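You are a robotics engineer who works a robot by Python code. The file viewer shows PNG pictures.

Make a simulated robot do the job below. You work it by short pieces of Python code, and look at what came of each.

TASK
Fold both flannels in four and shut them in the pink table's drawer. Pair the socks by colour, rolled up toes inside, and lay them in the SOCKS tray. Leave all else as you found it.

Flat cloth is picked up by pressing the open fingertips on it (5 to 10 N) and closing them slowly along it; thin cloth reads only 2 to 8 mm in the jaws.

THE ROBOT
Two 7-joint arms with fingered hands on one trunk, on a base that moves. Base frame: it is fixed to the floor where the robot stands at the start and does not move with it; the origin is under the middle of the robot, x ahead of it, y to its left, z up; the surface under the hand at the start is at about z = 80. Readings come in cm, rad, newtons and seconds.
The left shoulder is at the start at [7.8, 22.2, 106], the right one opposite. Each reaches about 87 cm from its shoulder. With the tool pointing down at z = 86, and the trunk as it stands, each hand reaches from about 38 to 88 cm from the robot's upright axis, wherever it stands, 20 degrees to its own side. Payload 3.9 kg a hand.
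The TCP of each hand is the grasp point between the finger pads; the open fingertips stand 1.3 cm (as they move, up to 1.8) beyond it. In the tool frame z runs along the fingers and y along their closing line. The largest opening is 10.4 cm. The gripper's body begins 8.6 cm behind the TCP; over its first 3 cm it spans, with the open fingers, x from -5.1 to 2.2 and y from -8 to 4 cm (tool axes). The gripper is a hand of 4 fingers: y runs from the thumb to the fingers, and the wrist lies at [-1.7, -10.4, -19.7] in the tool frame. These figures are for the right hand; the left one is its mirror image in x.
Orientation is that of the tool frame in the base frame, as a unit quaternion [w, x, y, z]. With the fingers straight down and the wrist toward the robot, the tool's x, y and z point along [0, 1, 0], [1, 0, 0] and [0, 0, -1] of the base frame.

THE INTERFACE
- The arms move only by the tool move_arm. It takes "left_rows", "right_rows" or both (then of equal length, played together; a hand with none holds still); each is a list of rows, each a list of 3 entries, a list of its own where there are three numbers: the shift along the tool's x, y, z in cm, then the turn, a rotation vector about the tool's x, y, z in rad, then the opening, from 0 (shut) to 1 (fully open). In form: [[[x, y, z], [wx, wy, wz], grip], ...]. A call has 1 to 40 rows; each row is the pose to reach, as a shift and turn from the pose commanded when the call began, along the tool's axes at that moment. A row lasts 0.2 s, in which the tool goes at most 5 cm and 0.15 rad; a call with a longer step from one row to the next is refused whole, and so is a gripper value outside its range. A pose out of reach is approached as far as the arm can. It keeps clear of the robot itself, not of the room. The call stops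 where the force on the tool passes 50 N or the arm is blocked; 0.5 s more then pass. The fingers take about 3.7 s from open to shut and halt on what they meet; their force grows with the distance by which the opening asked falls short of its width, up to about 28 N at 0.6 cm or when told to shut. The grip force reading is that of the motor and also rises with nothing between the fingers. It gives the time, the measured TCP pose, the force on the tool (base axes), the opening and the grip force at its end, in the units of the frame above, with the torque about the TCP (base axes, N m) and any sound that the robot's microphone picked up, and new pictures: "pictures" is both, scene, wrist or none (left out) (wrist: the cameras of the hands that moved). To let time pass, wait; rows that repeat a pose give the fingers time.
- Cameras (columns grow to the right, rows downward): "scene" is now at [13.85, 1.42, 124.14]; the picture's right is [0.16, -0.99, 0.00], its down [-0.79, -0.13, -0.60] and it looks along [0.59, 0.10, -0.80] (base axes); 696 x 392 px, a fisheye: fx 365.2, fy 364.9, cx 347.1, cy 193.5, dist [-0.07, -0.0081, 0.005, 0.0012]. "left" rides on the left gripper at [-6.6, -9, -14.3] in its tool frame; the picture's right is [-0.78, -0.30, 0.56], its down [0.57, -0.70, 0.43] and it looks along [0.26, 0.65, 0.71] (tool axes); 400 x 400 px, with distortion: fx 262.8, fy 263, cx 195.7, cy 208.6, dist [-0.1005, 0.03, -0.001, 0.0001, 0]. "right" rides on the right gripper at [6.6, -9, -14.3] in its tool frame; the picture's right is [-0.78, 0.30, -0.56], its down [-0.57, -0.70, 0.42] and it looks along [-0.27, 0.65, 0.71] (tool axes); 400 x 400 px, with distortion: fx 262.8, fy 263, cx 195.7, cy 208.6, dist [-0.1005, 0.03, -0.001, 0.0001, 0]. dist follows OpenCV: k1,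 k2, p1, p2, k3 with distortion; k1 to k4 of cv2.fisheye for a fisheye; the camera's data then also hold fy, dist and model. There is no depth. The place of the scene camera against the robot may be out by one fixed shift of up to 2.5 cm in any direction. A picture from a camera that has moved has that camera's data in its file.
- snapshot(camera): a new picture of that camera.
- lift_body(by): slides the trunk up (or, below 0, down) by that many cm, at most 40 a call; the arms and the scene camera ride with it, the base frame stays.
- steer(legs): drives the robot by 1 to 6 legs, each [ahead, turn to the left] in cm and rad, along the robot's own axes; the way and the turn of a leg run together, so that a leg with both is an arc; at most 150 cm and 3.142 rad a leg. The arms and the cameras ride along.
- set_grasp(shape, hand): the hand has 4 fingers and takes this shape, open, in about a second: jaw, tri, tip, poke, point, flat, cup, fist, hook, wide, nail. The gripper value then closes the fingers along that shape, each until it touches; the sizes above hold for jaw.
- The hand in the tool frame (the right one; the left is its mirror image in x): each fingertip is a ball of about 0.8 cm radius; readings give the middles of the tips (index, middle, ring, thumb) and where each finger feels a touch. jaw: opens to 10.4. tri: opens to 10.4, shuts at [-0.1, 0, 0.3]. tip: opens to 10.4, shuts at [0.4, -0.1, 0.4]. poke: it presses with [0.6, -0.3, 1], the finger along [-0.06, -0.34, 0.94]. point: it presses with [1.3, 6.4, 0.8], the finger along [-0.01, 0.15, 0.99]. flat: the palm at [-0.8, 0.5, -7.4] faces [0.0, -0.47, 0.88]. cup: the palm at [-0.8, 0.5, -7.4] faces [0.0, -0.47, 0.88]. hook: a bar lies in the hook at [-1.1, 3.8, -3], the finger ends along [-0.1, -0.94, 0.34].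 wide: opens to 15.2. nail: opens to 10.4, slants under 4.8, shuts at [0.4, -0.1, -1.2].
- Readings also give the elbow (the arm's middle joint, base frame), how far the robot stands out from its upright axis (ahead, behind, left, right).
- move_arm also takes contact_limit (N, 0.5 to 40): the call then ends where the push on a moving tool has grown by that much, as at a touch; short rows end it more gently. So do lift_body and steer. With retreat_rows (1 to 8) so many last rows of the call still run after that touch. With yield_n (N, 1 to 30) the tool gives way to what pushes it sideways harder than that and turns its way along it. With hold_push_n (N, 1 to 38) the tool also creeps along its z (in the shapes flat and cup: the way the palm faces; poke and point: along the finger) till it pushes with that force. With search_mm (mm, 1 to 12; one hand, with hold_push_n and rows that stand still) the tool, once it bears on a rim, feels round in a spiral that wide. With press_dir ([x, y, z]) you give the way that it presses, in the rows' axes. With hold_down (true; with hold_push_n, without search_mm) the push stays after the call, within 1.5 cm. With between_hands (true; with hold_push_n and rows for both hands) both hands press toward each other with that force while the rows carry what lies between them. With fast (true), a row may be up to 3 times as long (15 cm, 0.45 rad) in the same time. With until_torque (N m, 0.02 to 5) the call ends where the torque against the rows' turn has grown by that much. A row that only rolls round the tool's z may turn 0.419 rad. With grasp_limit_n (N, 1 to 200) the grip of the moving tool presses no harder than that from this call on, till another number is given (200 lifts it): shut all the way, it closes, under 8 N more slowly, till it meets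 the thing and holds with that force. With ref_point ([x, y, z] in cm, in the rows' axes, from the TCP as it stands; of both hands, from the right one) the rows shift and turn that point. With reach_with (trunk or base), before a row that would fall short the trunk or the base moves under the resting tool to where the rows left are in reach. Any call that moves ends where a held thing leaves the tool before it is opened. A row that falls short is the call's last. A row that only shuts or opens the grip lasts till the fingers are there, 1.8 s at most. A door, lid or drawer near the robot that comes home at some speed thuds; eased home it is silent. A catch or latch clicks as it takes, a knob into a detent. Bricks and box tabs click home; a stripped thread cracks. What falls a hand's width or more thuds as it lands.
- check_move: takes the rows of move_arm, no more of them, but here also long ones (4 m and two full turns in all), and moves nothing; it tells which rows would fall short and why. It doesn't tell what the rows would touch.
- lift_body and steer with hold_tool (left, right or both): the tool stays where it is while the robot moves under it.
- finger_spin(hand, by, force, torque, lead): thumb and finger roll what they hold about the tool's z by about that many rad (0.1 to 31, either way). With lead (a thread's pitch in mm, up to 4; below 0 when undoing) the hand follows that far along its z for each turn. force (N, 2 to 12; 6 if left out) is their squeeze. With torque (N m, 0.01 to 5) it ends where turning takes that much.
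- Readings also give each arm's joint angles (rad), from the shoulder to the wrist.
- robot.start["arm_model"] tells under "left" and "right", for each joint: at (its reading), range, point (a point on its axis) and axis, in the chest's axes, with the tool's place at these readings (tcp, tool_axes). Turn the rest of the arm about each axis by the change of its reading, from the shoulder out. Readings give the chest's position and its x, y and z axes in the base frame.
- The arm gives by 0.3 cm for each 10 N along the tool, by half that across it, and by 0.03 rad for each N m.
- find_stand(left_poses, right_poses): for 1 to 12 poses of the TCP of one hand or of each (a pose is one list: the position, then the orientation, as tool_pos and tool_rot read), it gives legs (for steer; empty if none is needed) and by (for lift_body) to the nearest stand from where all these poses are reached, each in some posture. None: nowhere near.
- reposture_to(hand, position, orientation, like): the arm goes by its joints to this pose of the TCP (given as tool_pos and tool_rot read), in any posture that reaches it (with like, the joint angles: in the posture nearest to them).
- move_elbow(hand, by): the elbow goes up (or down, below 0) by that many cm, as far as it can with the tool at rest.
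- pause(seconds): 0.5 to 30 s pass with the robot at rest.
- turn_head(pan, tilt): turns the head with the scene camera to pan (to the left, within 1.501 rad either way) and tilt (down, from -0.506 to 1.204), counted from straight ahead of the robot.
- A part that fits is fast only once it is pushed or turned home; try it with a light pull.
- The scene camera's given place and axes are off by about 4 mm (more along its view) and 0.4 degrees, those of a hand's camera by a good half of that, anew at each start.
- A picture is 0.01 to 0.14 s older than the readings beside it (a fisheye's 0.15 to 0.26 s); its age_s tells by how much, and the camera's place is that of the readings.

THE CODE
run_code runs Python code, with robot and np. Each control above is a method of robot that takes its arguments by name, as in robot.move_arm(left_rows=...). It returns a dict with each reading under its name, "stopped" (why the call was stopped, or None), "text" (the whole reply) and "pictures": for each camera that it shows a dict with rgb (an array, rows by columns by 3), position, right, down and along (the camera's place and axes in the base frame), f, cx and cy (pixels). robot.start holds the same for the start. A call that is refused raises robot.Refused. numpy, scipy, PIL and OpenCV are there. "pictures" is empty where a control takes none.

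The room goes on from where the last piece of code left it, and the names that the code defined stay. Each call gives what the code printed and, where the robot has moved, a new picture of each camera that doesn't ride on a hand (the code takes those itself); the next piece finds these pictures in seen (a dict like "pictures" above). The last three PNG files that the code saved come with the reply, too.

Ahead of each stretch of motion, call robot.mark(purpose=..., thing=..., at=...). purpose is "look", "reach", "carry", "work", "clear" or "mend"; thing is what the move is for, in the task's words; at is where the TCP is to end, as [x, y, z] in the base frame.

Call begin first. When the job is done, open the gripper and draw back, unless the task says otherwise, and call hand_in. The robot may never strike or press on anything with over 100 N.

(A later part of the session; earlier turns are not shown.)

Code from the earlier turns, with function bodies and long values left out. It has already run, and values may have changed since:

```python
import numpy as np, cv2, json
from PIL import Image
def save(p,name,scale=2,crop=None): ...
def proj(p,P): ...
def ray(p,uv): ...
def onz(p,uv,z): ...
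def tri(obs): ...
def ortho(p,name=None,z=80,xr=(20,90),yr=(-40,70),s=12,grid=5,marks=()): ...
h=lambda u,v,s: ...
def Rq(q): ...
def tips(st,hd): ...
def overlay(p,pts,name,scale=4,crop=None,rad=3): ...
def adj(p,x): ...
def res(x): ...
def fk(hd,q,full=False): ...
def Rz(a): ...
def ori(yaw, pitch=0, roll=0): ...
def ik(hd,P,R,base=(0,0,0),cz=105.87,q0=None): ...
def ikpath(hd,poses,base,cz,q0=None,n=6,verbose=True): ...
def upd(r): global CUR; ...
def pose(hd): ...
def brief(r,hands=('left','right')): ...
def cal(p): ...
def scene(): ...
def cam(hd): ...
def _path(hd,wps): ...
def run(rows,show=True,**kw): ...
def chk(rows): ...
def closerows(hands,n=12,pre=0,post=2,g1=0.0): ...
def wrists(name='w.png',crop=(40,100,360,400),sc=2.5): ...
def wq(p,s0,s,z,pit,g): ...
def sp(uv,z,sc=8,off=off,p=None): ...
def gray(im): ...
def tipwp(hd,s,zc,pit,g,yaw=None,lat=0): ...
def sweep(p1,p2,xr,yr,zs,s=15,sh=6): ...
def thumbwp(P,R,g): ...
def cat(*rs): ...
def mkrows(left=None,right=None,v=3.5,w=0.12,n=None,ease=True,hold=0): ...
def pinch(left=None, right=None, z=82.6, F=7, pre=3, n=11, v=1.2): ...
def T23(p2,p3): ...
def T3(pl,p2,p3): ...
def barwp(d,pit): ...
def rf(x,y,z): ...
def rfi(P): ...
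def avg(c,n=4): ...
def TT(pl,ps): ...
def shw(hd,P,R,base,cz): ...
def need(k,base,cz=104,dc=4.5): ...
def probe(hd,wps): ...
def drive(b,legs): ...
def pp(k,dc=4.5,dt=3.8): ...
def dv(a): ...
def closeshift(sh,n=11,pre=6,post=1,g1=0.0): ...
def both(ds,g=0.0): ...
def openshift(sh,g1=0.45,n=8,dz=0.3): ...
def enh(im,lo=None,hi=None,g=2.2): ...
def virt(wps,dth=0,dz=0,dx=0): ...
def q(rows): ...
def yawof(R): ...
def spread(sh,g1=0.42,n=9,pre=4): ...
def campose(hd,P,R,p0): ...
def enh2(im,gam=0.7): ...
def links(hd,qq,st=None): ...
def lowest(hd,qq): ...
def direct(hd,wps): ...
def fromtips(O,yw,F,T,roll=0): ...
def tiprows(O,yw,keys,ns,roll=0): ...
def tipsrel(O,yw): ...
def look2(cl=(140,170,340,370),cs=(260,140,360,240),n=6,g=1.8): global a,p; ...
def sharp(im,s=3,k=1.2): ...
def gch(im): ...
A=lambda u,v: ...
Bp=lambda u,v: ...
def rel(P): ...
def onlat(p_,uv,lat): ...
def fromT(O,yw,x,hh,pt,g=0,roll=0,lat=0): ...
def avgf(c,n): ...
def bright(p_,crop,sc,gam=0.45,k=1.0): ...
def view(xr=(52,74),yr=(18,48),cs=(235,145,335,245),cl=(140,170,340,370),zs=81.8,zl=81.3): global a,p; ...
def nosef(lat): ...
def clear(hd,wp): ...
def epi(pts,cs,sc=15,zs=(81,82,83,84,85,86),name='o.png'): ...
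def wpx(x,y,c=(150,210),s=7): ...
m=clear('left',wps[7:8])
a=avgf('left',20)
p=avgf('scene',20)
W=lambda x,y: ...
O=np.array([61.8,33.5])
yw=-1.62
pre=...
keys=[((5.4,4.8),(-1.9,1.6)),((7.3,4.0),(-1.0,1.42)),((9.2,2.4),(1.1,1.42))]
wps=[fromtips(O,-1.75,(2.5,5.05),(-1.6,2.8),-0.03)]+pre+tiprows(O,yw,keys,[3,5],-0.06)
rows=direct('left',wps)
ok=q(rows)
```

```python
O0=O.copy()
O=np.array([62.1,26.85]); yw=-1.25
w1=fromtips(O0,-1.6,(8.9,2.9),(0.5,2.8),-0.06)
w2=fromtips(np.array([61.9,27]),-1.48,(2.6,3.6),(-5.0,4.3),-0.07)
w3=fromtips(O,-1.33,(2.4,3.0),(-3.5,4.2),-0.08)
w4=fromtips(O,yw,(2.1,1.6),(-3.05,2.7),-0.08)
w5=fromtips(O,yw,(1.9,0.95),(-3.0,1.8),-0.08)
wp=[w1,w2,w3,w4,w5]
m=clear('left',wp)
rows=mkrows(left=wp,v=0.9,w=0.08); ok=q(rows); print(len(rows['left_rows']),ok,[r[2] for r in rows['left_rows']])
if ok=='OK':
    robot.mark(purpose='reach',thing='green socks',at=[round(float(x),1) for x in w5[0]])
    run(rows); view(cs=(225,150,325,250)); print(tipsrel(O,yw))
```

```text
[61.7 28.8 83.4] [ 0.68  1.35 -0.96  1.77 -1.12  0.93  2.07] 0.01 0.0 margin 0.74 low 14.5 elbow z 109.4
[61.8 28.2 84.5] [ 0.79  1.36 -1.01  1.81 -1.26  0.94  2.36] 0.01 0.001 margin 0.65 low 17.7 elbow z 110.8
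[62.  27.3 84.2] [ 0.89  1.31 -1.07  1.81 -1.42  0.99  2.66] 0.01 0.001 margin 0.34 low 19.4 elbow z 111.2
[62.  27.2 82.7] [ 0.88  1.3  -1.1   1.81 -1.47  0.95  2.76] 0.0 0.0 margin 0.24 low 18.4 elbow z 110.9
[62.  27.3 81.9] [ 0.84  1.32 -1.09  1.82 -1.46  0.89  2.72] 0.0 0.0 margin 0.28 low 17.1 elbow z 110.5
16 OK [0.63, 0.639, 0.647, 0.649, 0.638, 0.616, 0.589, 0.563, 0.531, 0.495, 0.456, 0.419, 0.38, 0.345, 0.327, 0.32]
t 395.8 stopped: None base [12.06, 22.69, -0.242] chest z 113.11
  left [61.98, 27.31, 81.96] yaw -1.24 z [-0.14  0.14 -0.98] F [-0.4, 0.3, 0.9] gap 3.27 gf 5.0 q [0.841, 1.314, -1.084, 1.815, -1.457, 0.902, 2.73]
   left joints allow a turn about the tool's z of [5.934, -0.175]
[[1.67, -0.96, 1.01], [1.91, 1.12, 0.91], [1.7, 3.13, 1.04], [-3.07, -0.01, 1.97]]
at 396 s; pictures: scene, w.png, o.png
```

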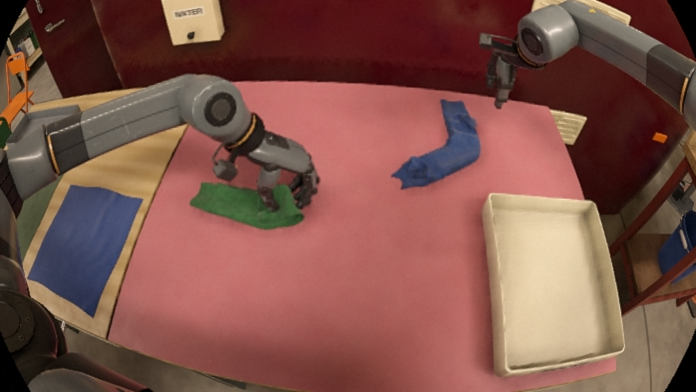

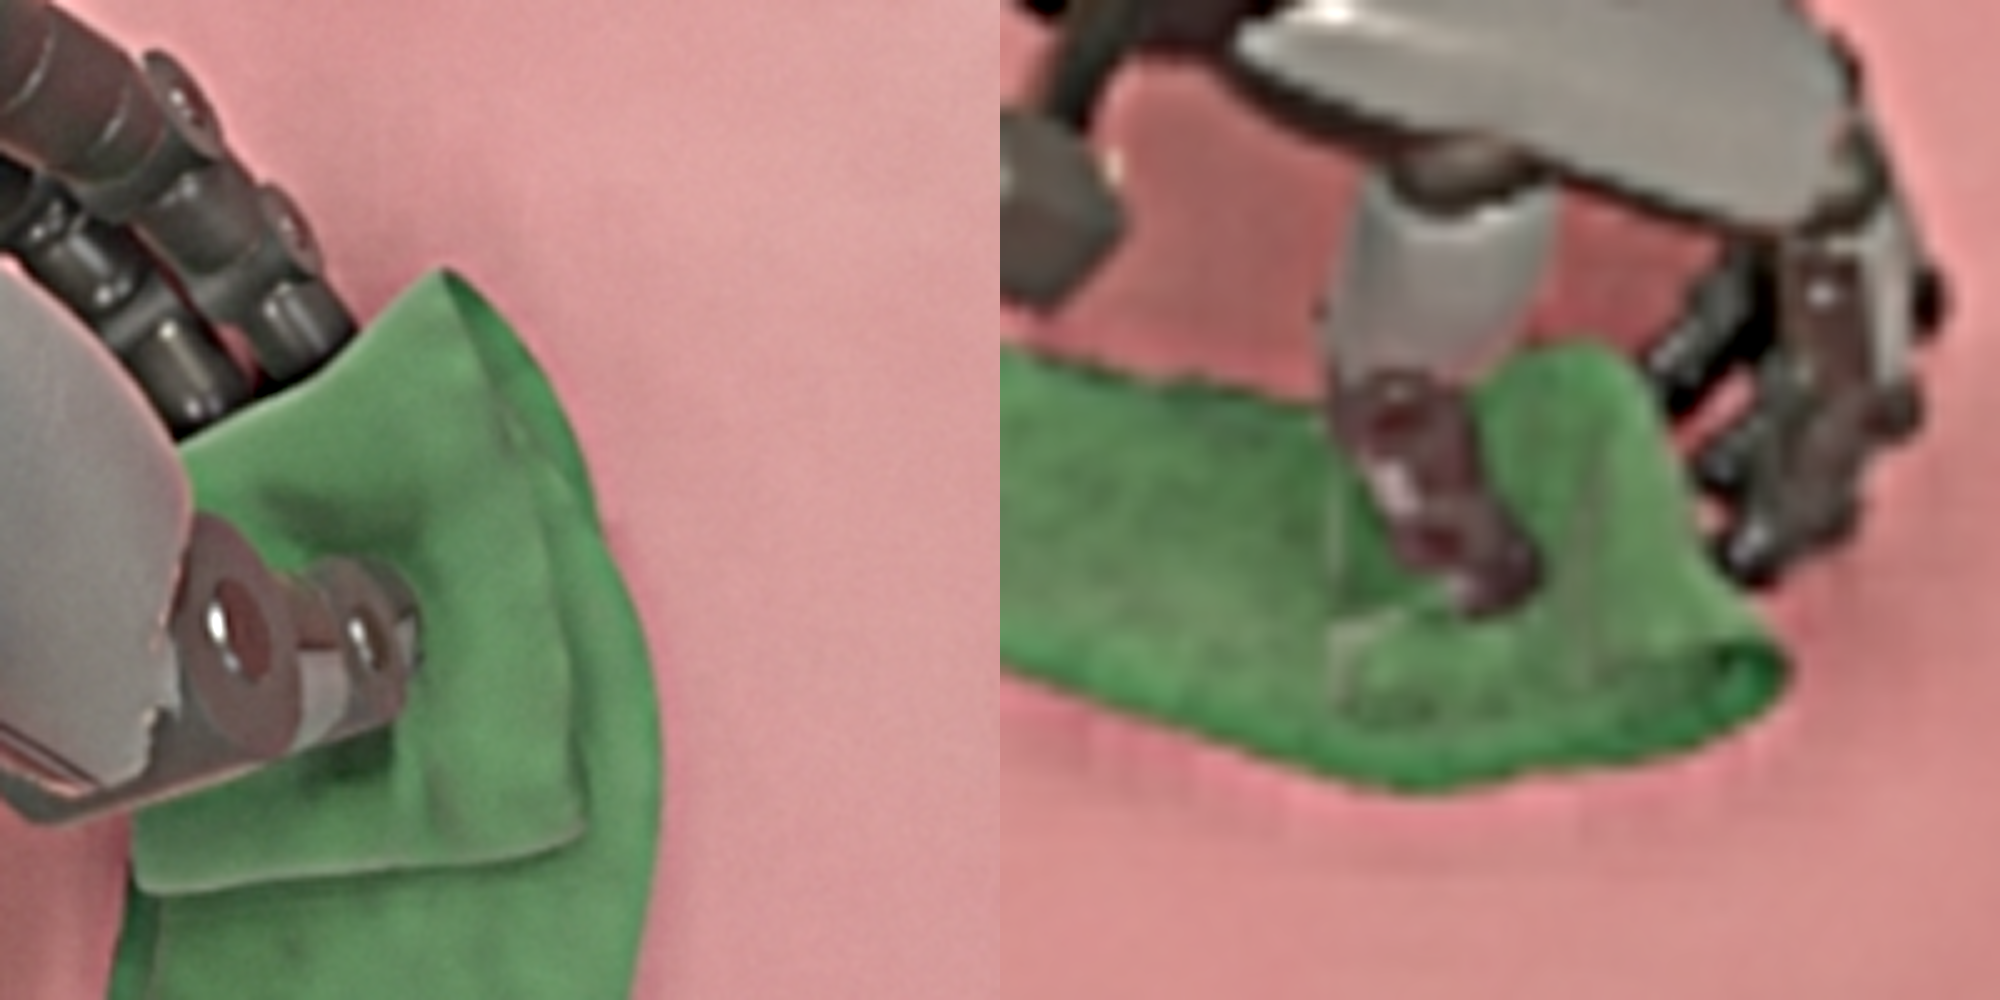

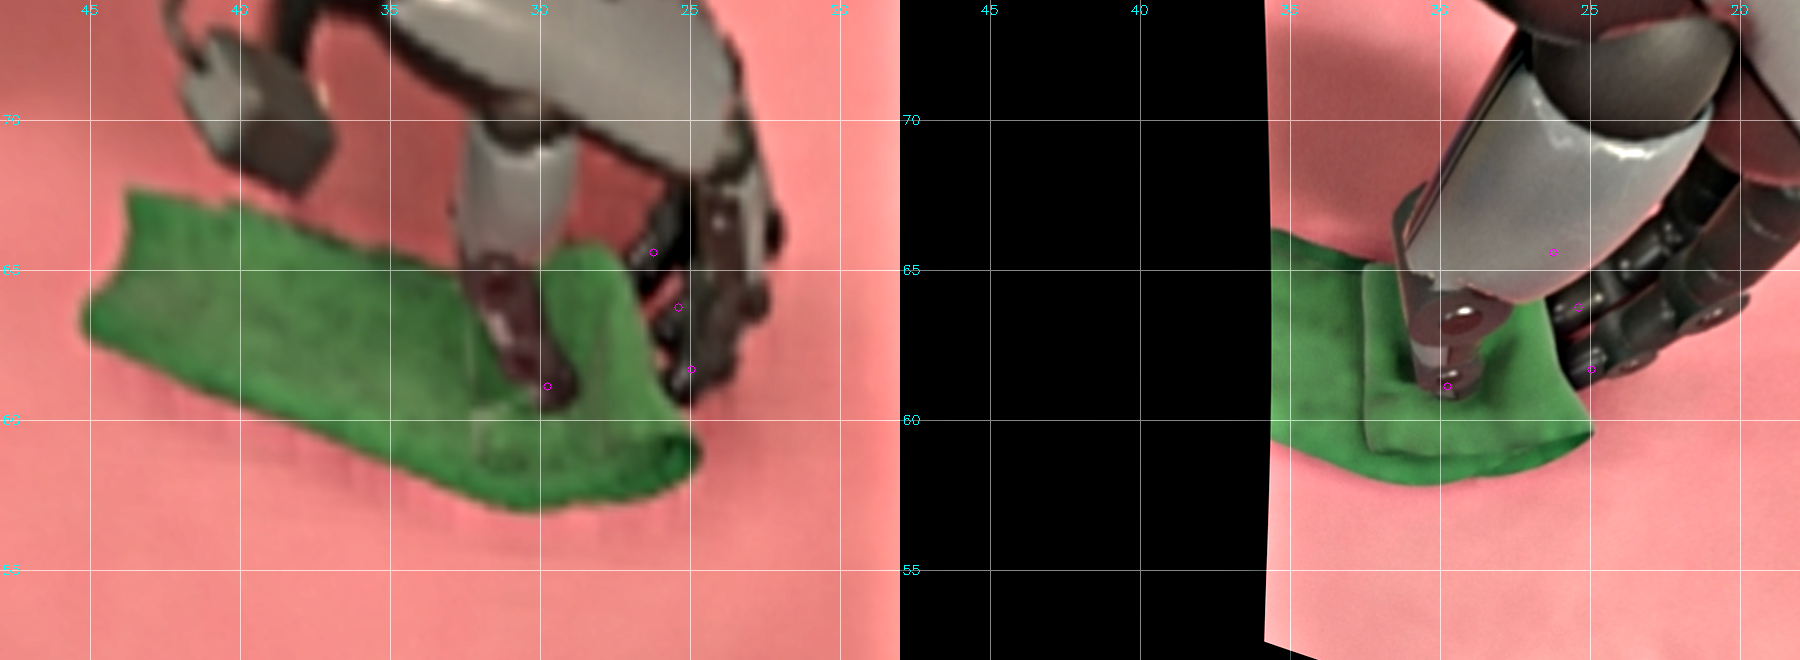

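```python
Tp=O+(-3.0)*dv(yw)
def ft(Tp,yw_,F,T,roll): return fromtips(Tp,yw_,F,T,roll)
ks=[(-1.25,(4.85,0.95),(0,1.8)),(-1.26,(4.3,0.9),(0,1.8)),(-1.27,(3.8,0.9),(0,1.8)),(-1.28,(3.35,0.95),(0,1.82)),(-1.29,(3.0,1.1),(0,1.9)),(-1.30,(2.7,1.3),(0,2.05)),(-1.31,(2.45,1.5),(-0.05,2.3)),(-1.32,(2.2,1.7),(-0.1,2.55)),(-1.33,(1.85,1.9),(0.05,2.6))]
wps=[ft(Tp,y_,F,T,-0.08) for y_,F,T in ks[1:]]
wps+= [(wps[-1][0],wps[-1][1],0.0)]*2
for w in wps: print(np.round(w[0],2),round(float(np.arccos(-w[1][2,2])),2),w[2])
clear('left',wps[-1:])
rows=direct('left',wps); ok=q(rows); print(ok)
if ok=='OK':
    robot.mark(purpose='work',thing='green socks',at=[round(float(x),1) for x in wps[-1][0]])
    run(rows,grasp_limit_n=9); view(cs=(225,150,325,250)); print(tipsrel(Tp,-1.33))
```

```text
[61.86 27.59 81.92] 0.22 0.264
[61.77 27.81 81.92] 0.25 0.217
[61.69 28.01 81.95] 0.27 0.174
[61.63 28.17 82.07] 0.27 0.14
[61.57 28.31 82.24] 0.28 0.111
[61.52 28.43 82.46] 0.32 0.094
[61.48 28.56 82.68] 0.36 0.077
[61.44 28.65 82.8 ] 0.38 0.027
[61.44 28.65 82.8 ] 0.38 0.0
[61.44 28.65 82.8 ] 0.38 0.0
[61.4 28.6 82.8] [ 0.97  1.25 -1.14  1.77 -1.52  1.13  2.76] 0.02 0.0 margin 0.25 low 19.7 elbow z 111.1
OK
t 398.9 stopped: None base [12.06, 22.69, -0.242] chest z 113.11
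  left [61.37, 28.6, 82.72] yaw -1.30 z [-0.16  0.33 -0.93] F [-0.3, 0.0, -0.2] gap 0.9 gf 9.3 q [0.958, 1.257, -1.133, 1.78, -1.518, 1.122, 2.761]
   left_mean force [-0.26, 0.03, -0.27]
   right_mean force [-0.16, -0.15, 0.09]
   left joints allow a turn about the tool's z of [5.934, -0.175]
[[1.99, -0.86, 1.86], [2.15, 1.1, 1.74], [1.73, 2.88, 1.96], [0.17, -0.12, 2.7]]
at 399 s; pictures: scene, w.png, o.png
```

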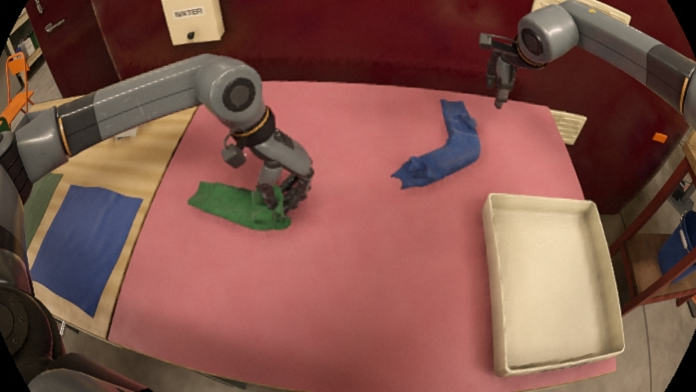

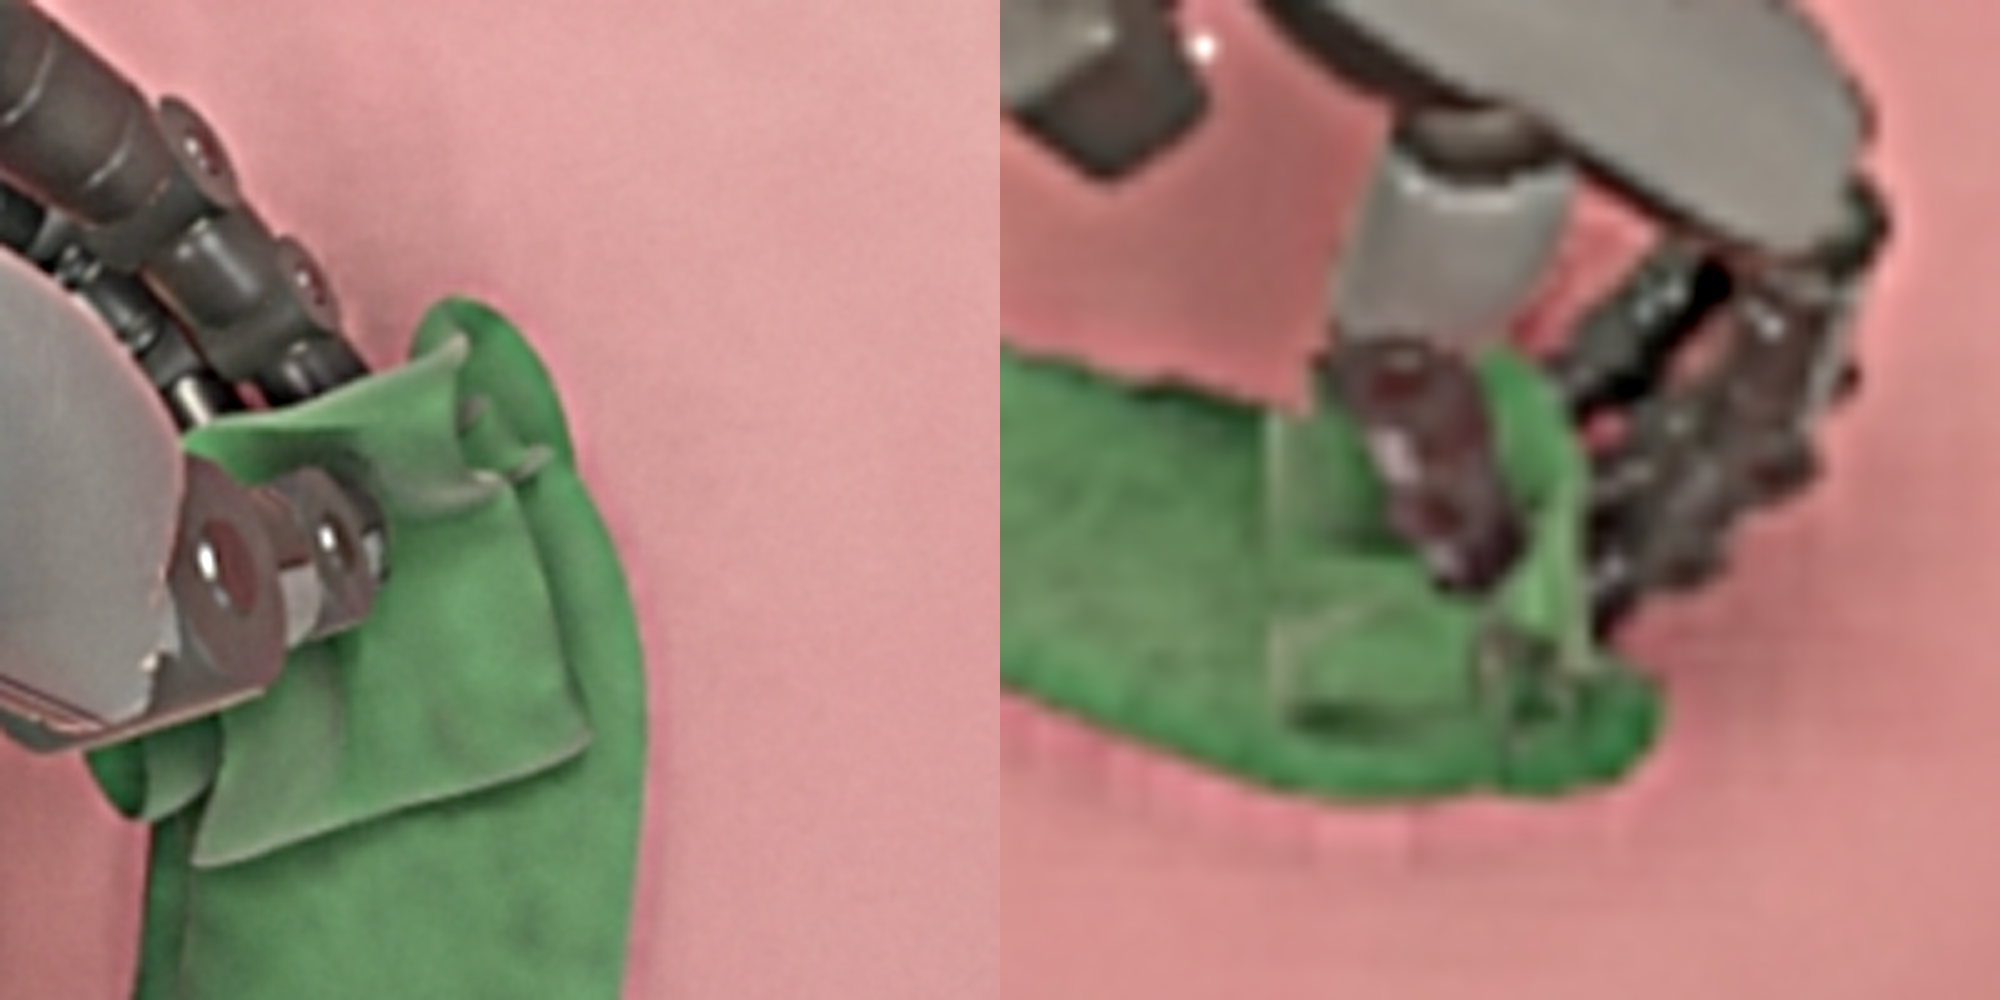

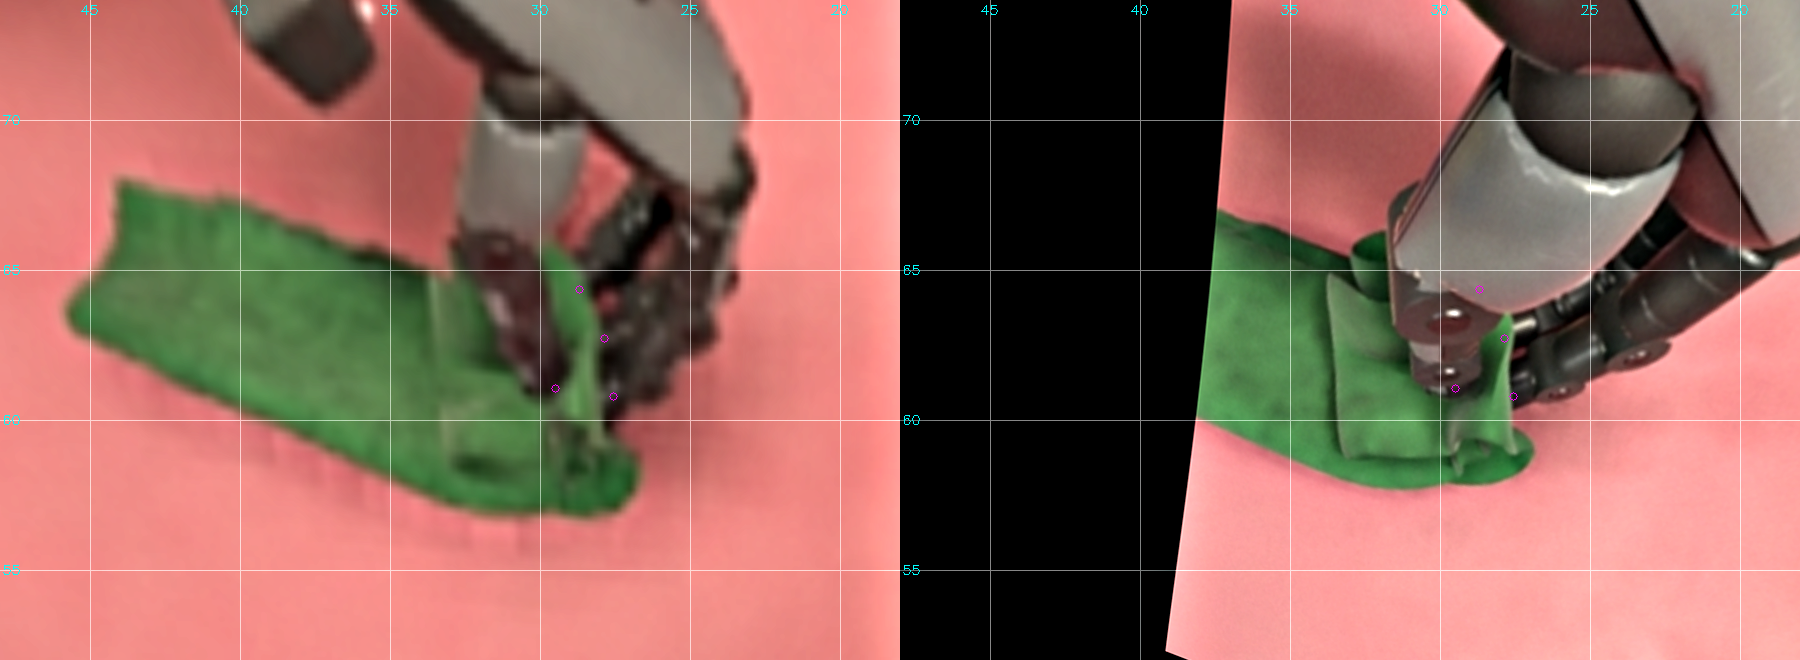

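```python
wp=[((61.3,29.2,84.4),ori(-1.38,-0.2,-0.12),0.0),((61.3,30.9,86.1),ori(-1.5,0.2,-0.18),0.0),((61.3,32.9,86.8),ori(-1.65,0.62,-0.18),0.0)]
m=clear('left',wp)
rows=mkrows(left=wp,v=1.0,w=0.11); ok=q(rows); print(len(rows['left_rows']),ok)
if ok=='OK' and m>2:
    robot.mark(purpose='work',thing='green socks',at=[61.8,37.6,83.0])
    run(rows); view(cs=(205,145,305,245))
```

```text
[61.3 29.2 84.4] [ 0.85  1.36 -1.05  1.81 -1.33  1.01  2.55] 0.0 0.0 margin 0.45 low 18.9 elbow z 111.5
[61.3 30.9 86.1] [ 0.5   1.44 -0.84  1.77 -0.8   0.92  1.9 ] 0.0 0.0 margin 0.74 low 13.0 elbow z 109.9
[61.3 32.9 86.8] [ 0.28  1.29 -0.7   1.57 -0.45  1.2   1.4 ] 0.0 0.0 margin 0.81 low 5.8 elbow z 104.7
12 OK
t 401.9 stopped: None base [12.06, 22.69, -0.242] chest z 113.11
  left [61.36, 32.89, 86.83] yaw -1.76 z [-0.23 -0.55 -0.8 ] F [-0.5, 0.4, 0.0] gap 0.84 gf 8.8 q [0.281, 1.297, -0.695, 1.581, -0.456, 1.196, 1.401]
   left joints allow a turn about the tool's z of [4.538, -1.222]
at 404 s; pictures: scene, w.png, o.png
```

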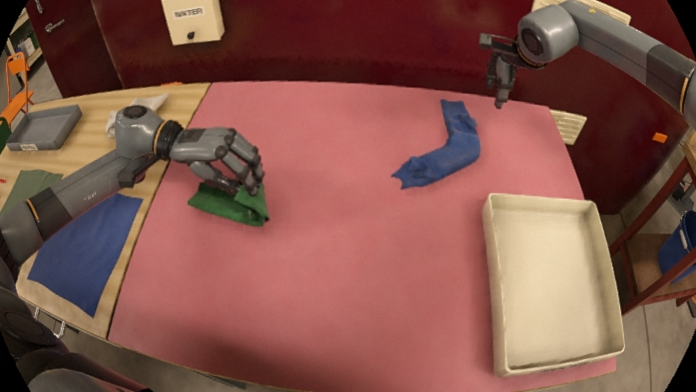

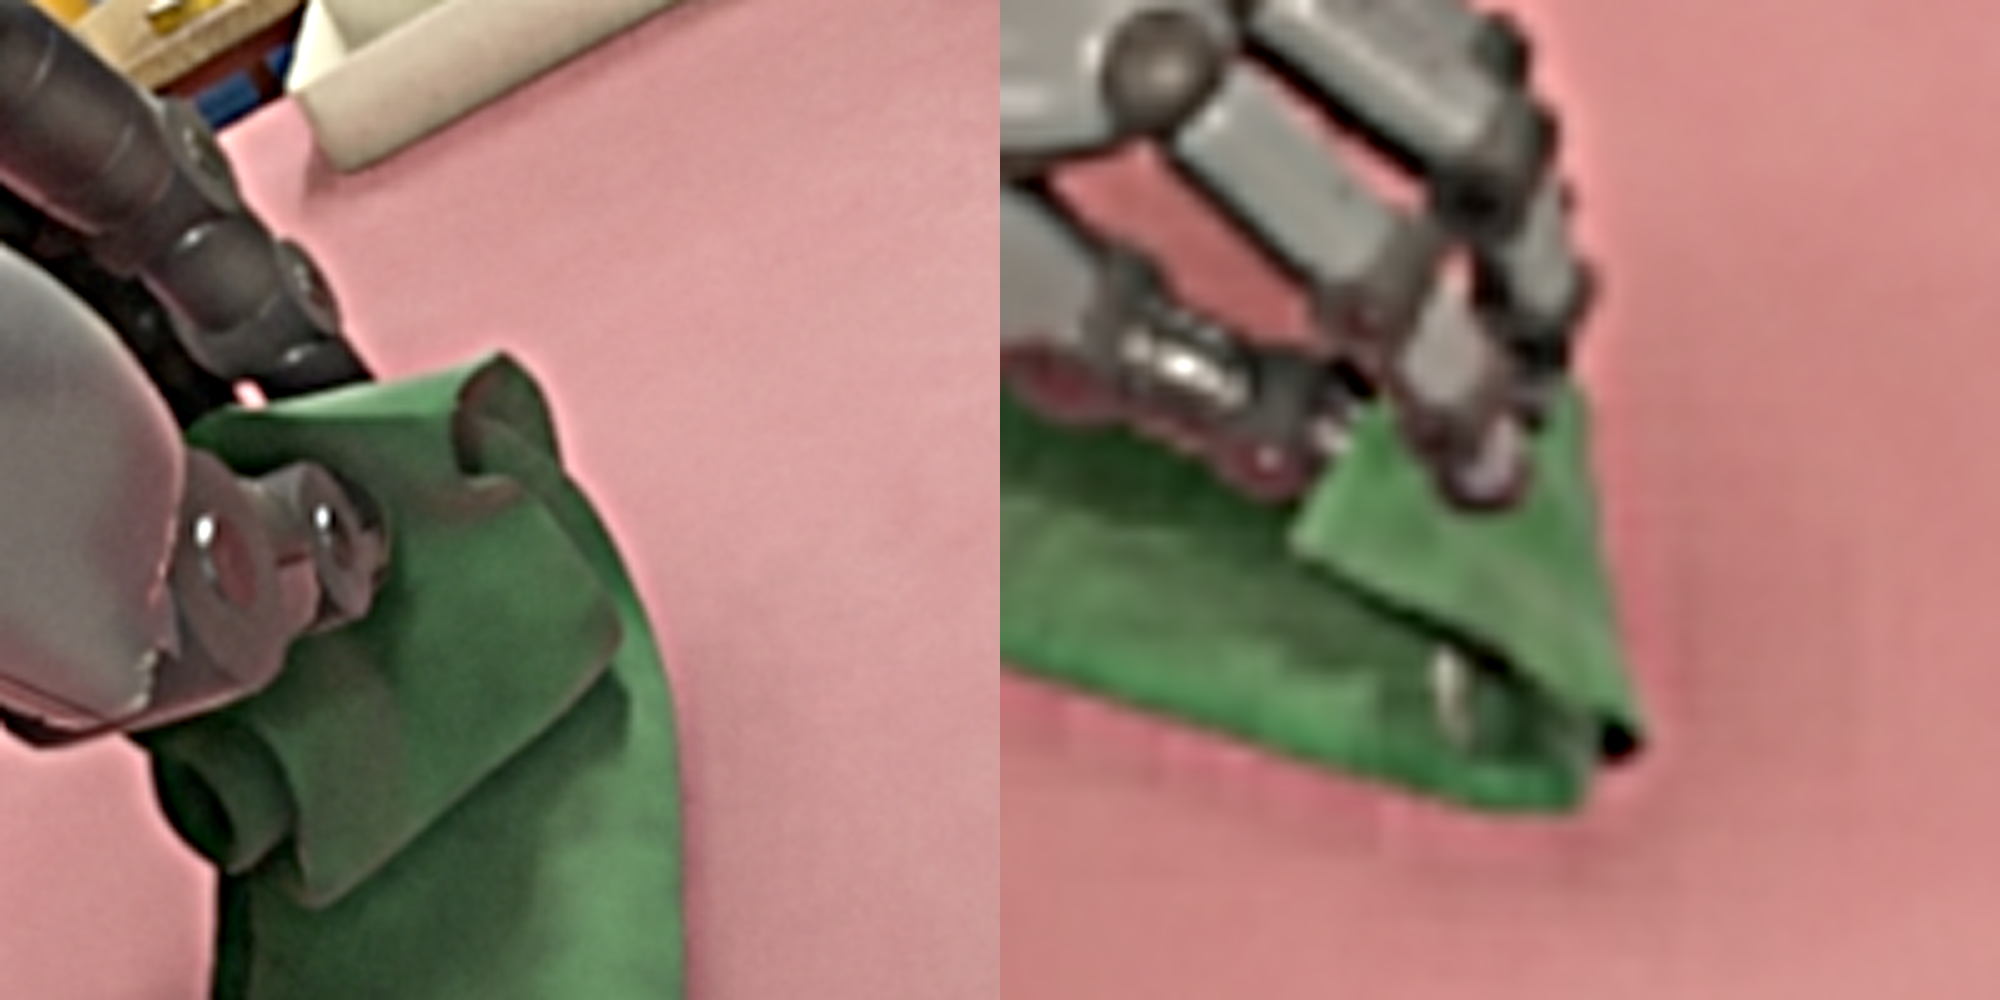

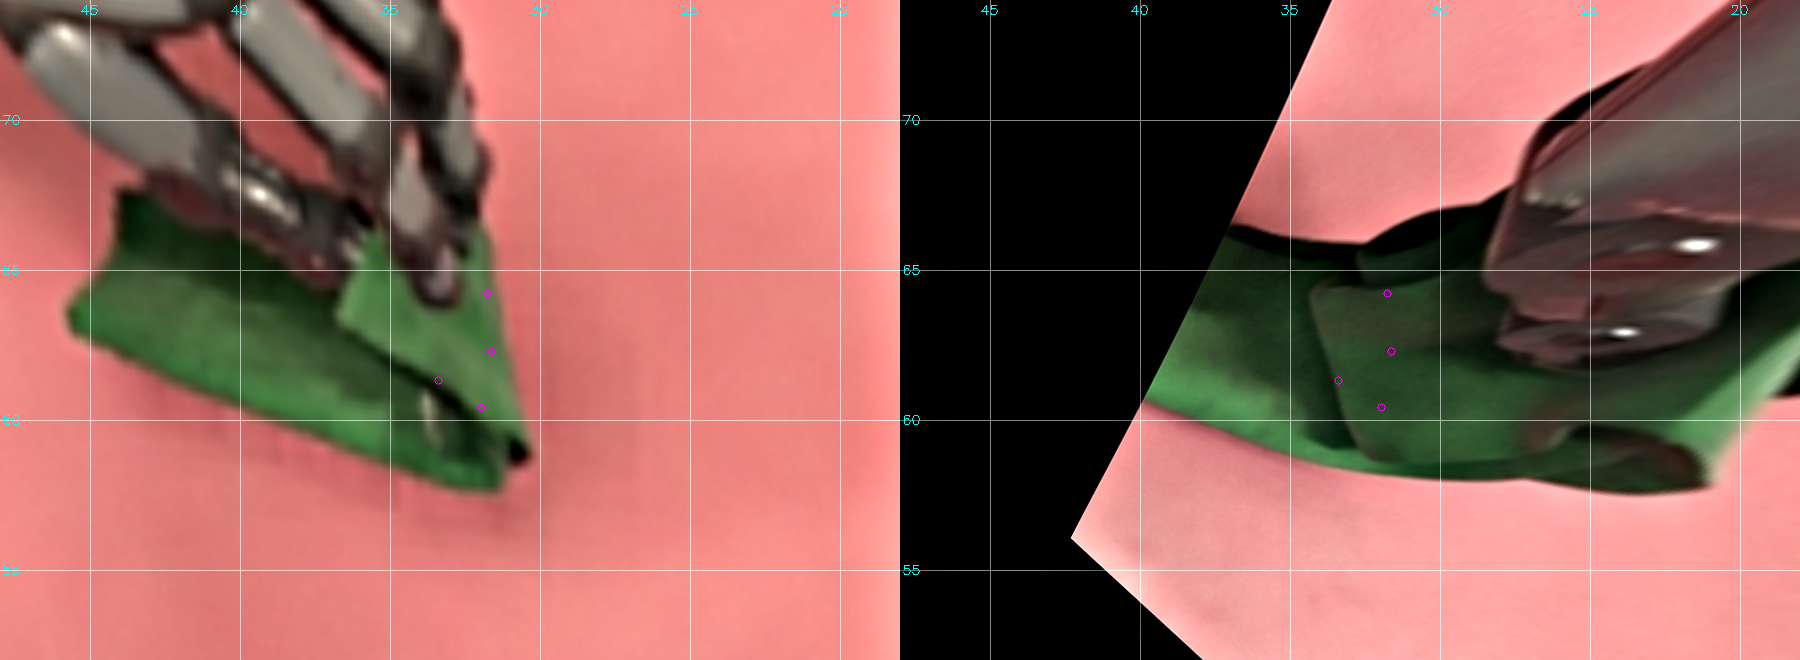

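```python
wp=[((61.35,32.9,85.8),ori(-1.68,0.71,-0.14),0.0),((61.45,33.9,84.9),ori(-1.73,0.68,-0.11),0.0),((61.8,36.0,84.5),ori(-1.84,0.66,-0.07),0.0),((62.2,37.7,83.6),ori(-1.93,0.62,-0.04),0.0)]
m=clear('left',wp)
rows=mkrows(left=wp,v=0.8,w=0.08); ok=q(rows); print(len(rows['left_rows']),ok)
if ok=='OK' and m>2:
    run(rows); view(cs=(185,145,285,245),yr=(24,54))
```

```text
[61.4 32.9 85.8] [ 0.25  1.23 -0.68  1.52 -0.42  1.24  1.3 ] 0.0 0.0 margin 0.76 low 3.1 elbow z 102.9
[61.4 33.9 84.9] [ 0.27  1.23 -0.7   1.49 -0.44  1.28  1.27] 0.0 0.0 margin 0.73 low 3.0 elbow z 103.0
[61.8 36.  84.5] [ 0.32  1.23 -0.73  1.39 -0.48  1.4   1.22] 0.01 0.0 margin 0.6 low 3.1 elbow z 103.2
[62.2 37.7 83.6] [ 0.38  1.21 -0.76  1.31 -0.53  1.49  1.17] 0.0 0.0 margin 0.51 low 3.2 elbow z 103.3
15 OK
t 410.0 stopped: None base [12.06, 22.69, -0.242] chest z 113.11
  left [62.21, 37.68, 83.64] yaw -1.95 z [-0.24 -0.53 -0.81] F [-0.7, 0.2, 0.4] gap 0.75 gf 8.4 q [0.365, 1.22, -0.757, 1.325, -0.525, 1.484, 1.171]
   left joints allow a turn about the tool's z of [4.189, -1.571]
at 410 s; pictures: scene, w.png, o.png
```

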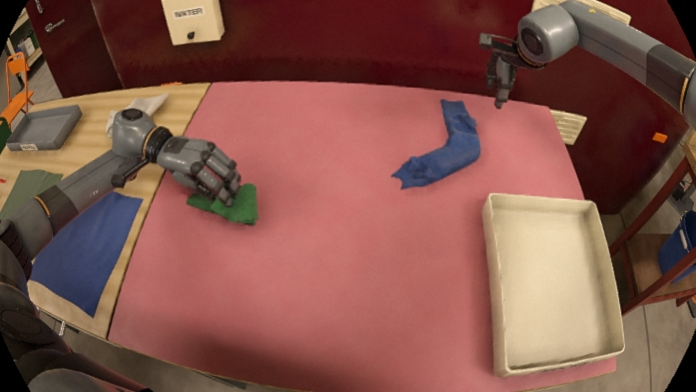

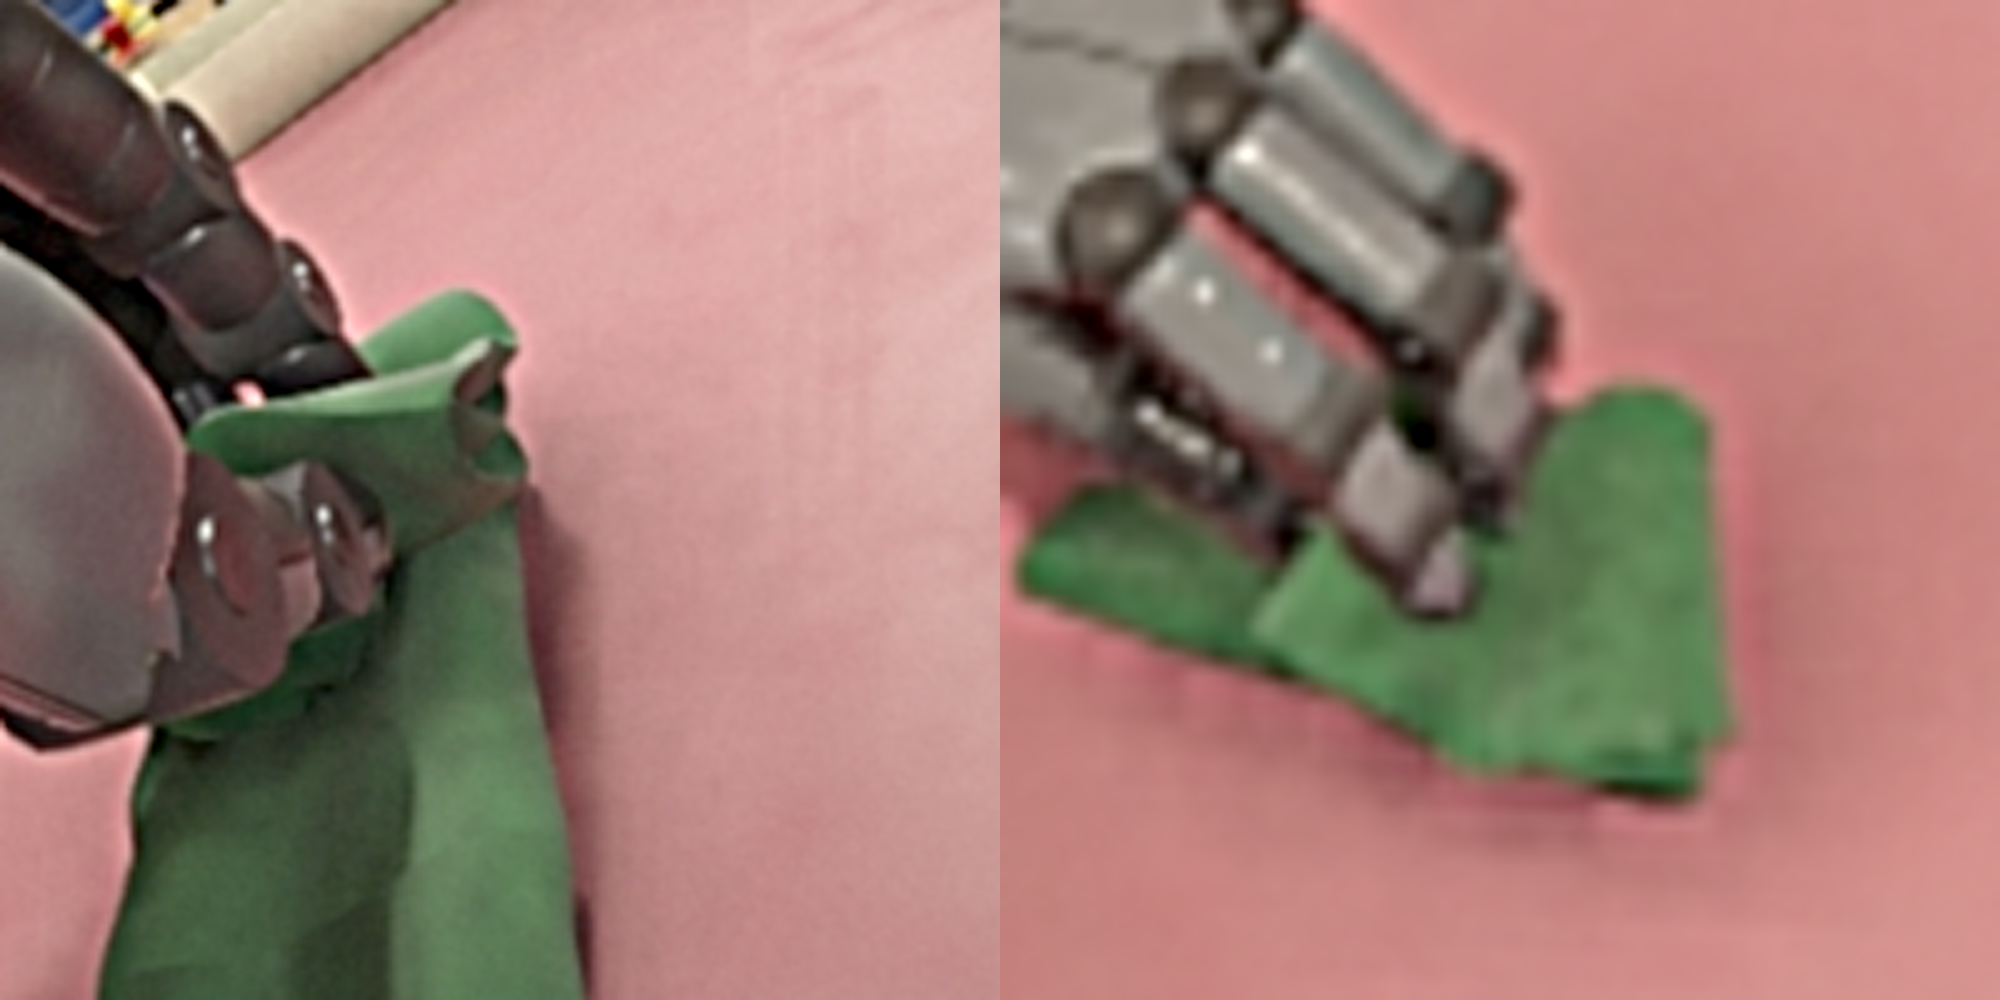

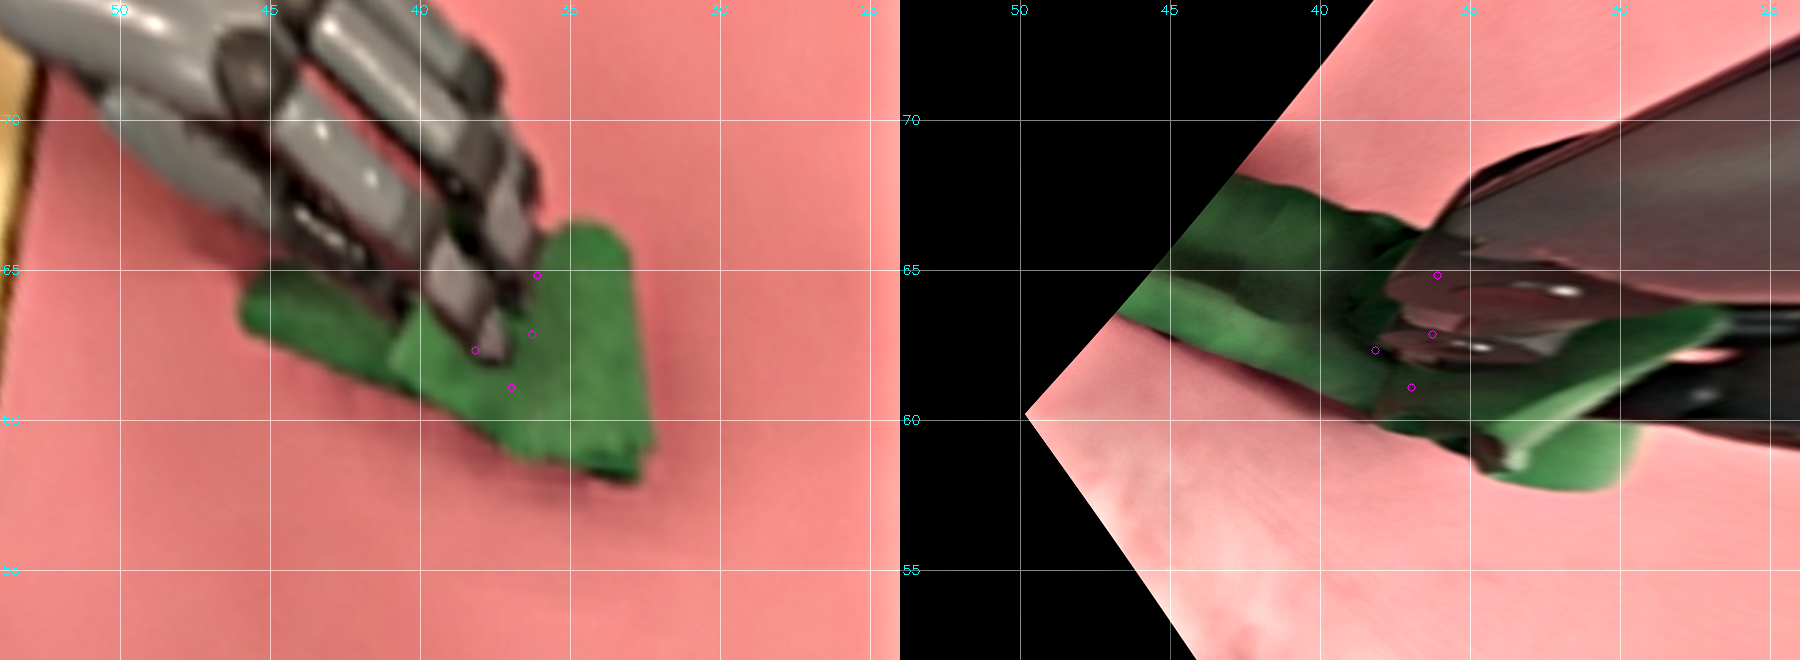

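```python
O=np.array([62.8,37.6]); yw=-1.95
P0,R0=pose('left')
wps=[(np.array([62.5,37.65,83.25]),ori(-1.94,0.6,-0.04),0.0),(np.array([62.8,37.6,82.85]),ori(-1.95,0.58,-0.04),0.0)]
keys=[((0.9,2.75),(-0.5,1.85)),((1.15,3.1),(-2.1,1.75)),((0.8,3.05),(-4.0,1.75)),((0.4,2.9),(-5.2,1.9))]
wps+=tiprows(O,yw,keys,[4,4,3],-0.04)
m=clear('left',wps[1:2])
rows=direct('left',wps); ok=q(rows); print(ok)
if ok=='OK' and m>2:
    run(rows); view(cs=(185,145,285,245),yr=(24,54)); print(tipsrel(O,yw))
```

```text
[62.8 37.6 82.8] [ 0.42  1.19 -0.79  1.27 -0.57  1.5   1.17] 0.0 0.0 margin 0.5 low 3.3 elbow z 103.1
OK
t 413.2 stopped: None base [12.06, 22.69, -0.242] chest z 113.11
  left [63.77, 39.85, 83.04] yaw -1.97 z [-0.1  -0.15 -0.98] F [-0.6, -0.2, 0.7] gap 4.11 gf 0.0 q [0.511, 1.363, -0.829, 1.459, -0.836, 1.344, 1.356]
   left joints allow a turn about the tool's z of [4.538, -1.222]
[[0.37, -0.93, 2.98], [0.56, 1.14, 2.92], [0.41, 3.26, 3.19], [-5.27, 0.17, 2.02]]
at 413 s; pictures: scene, w.png, o.png
```

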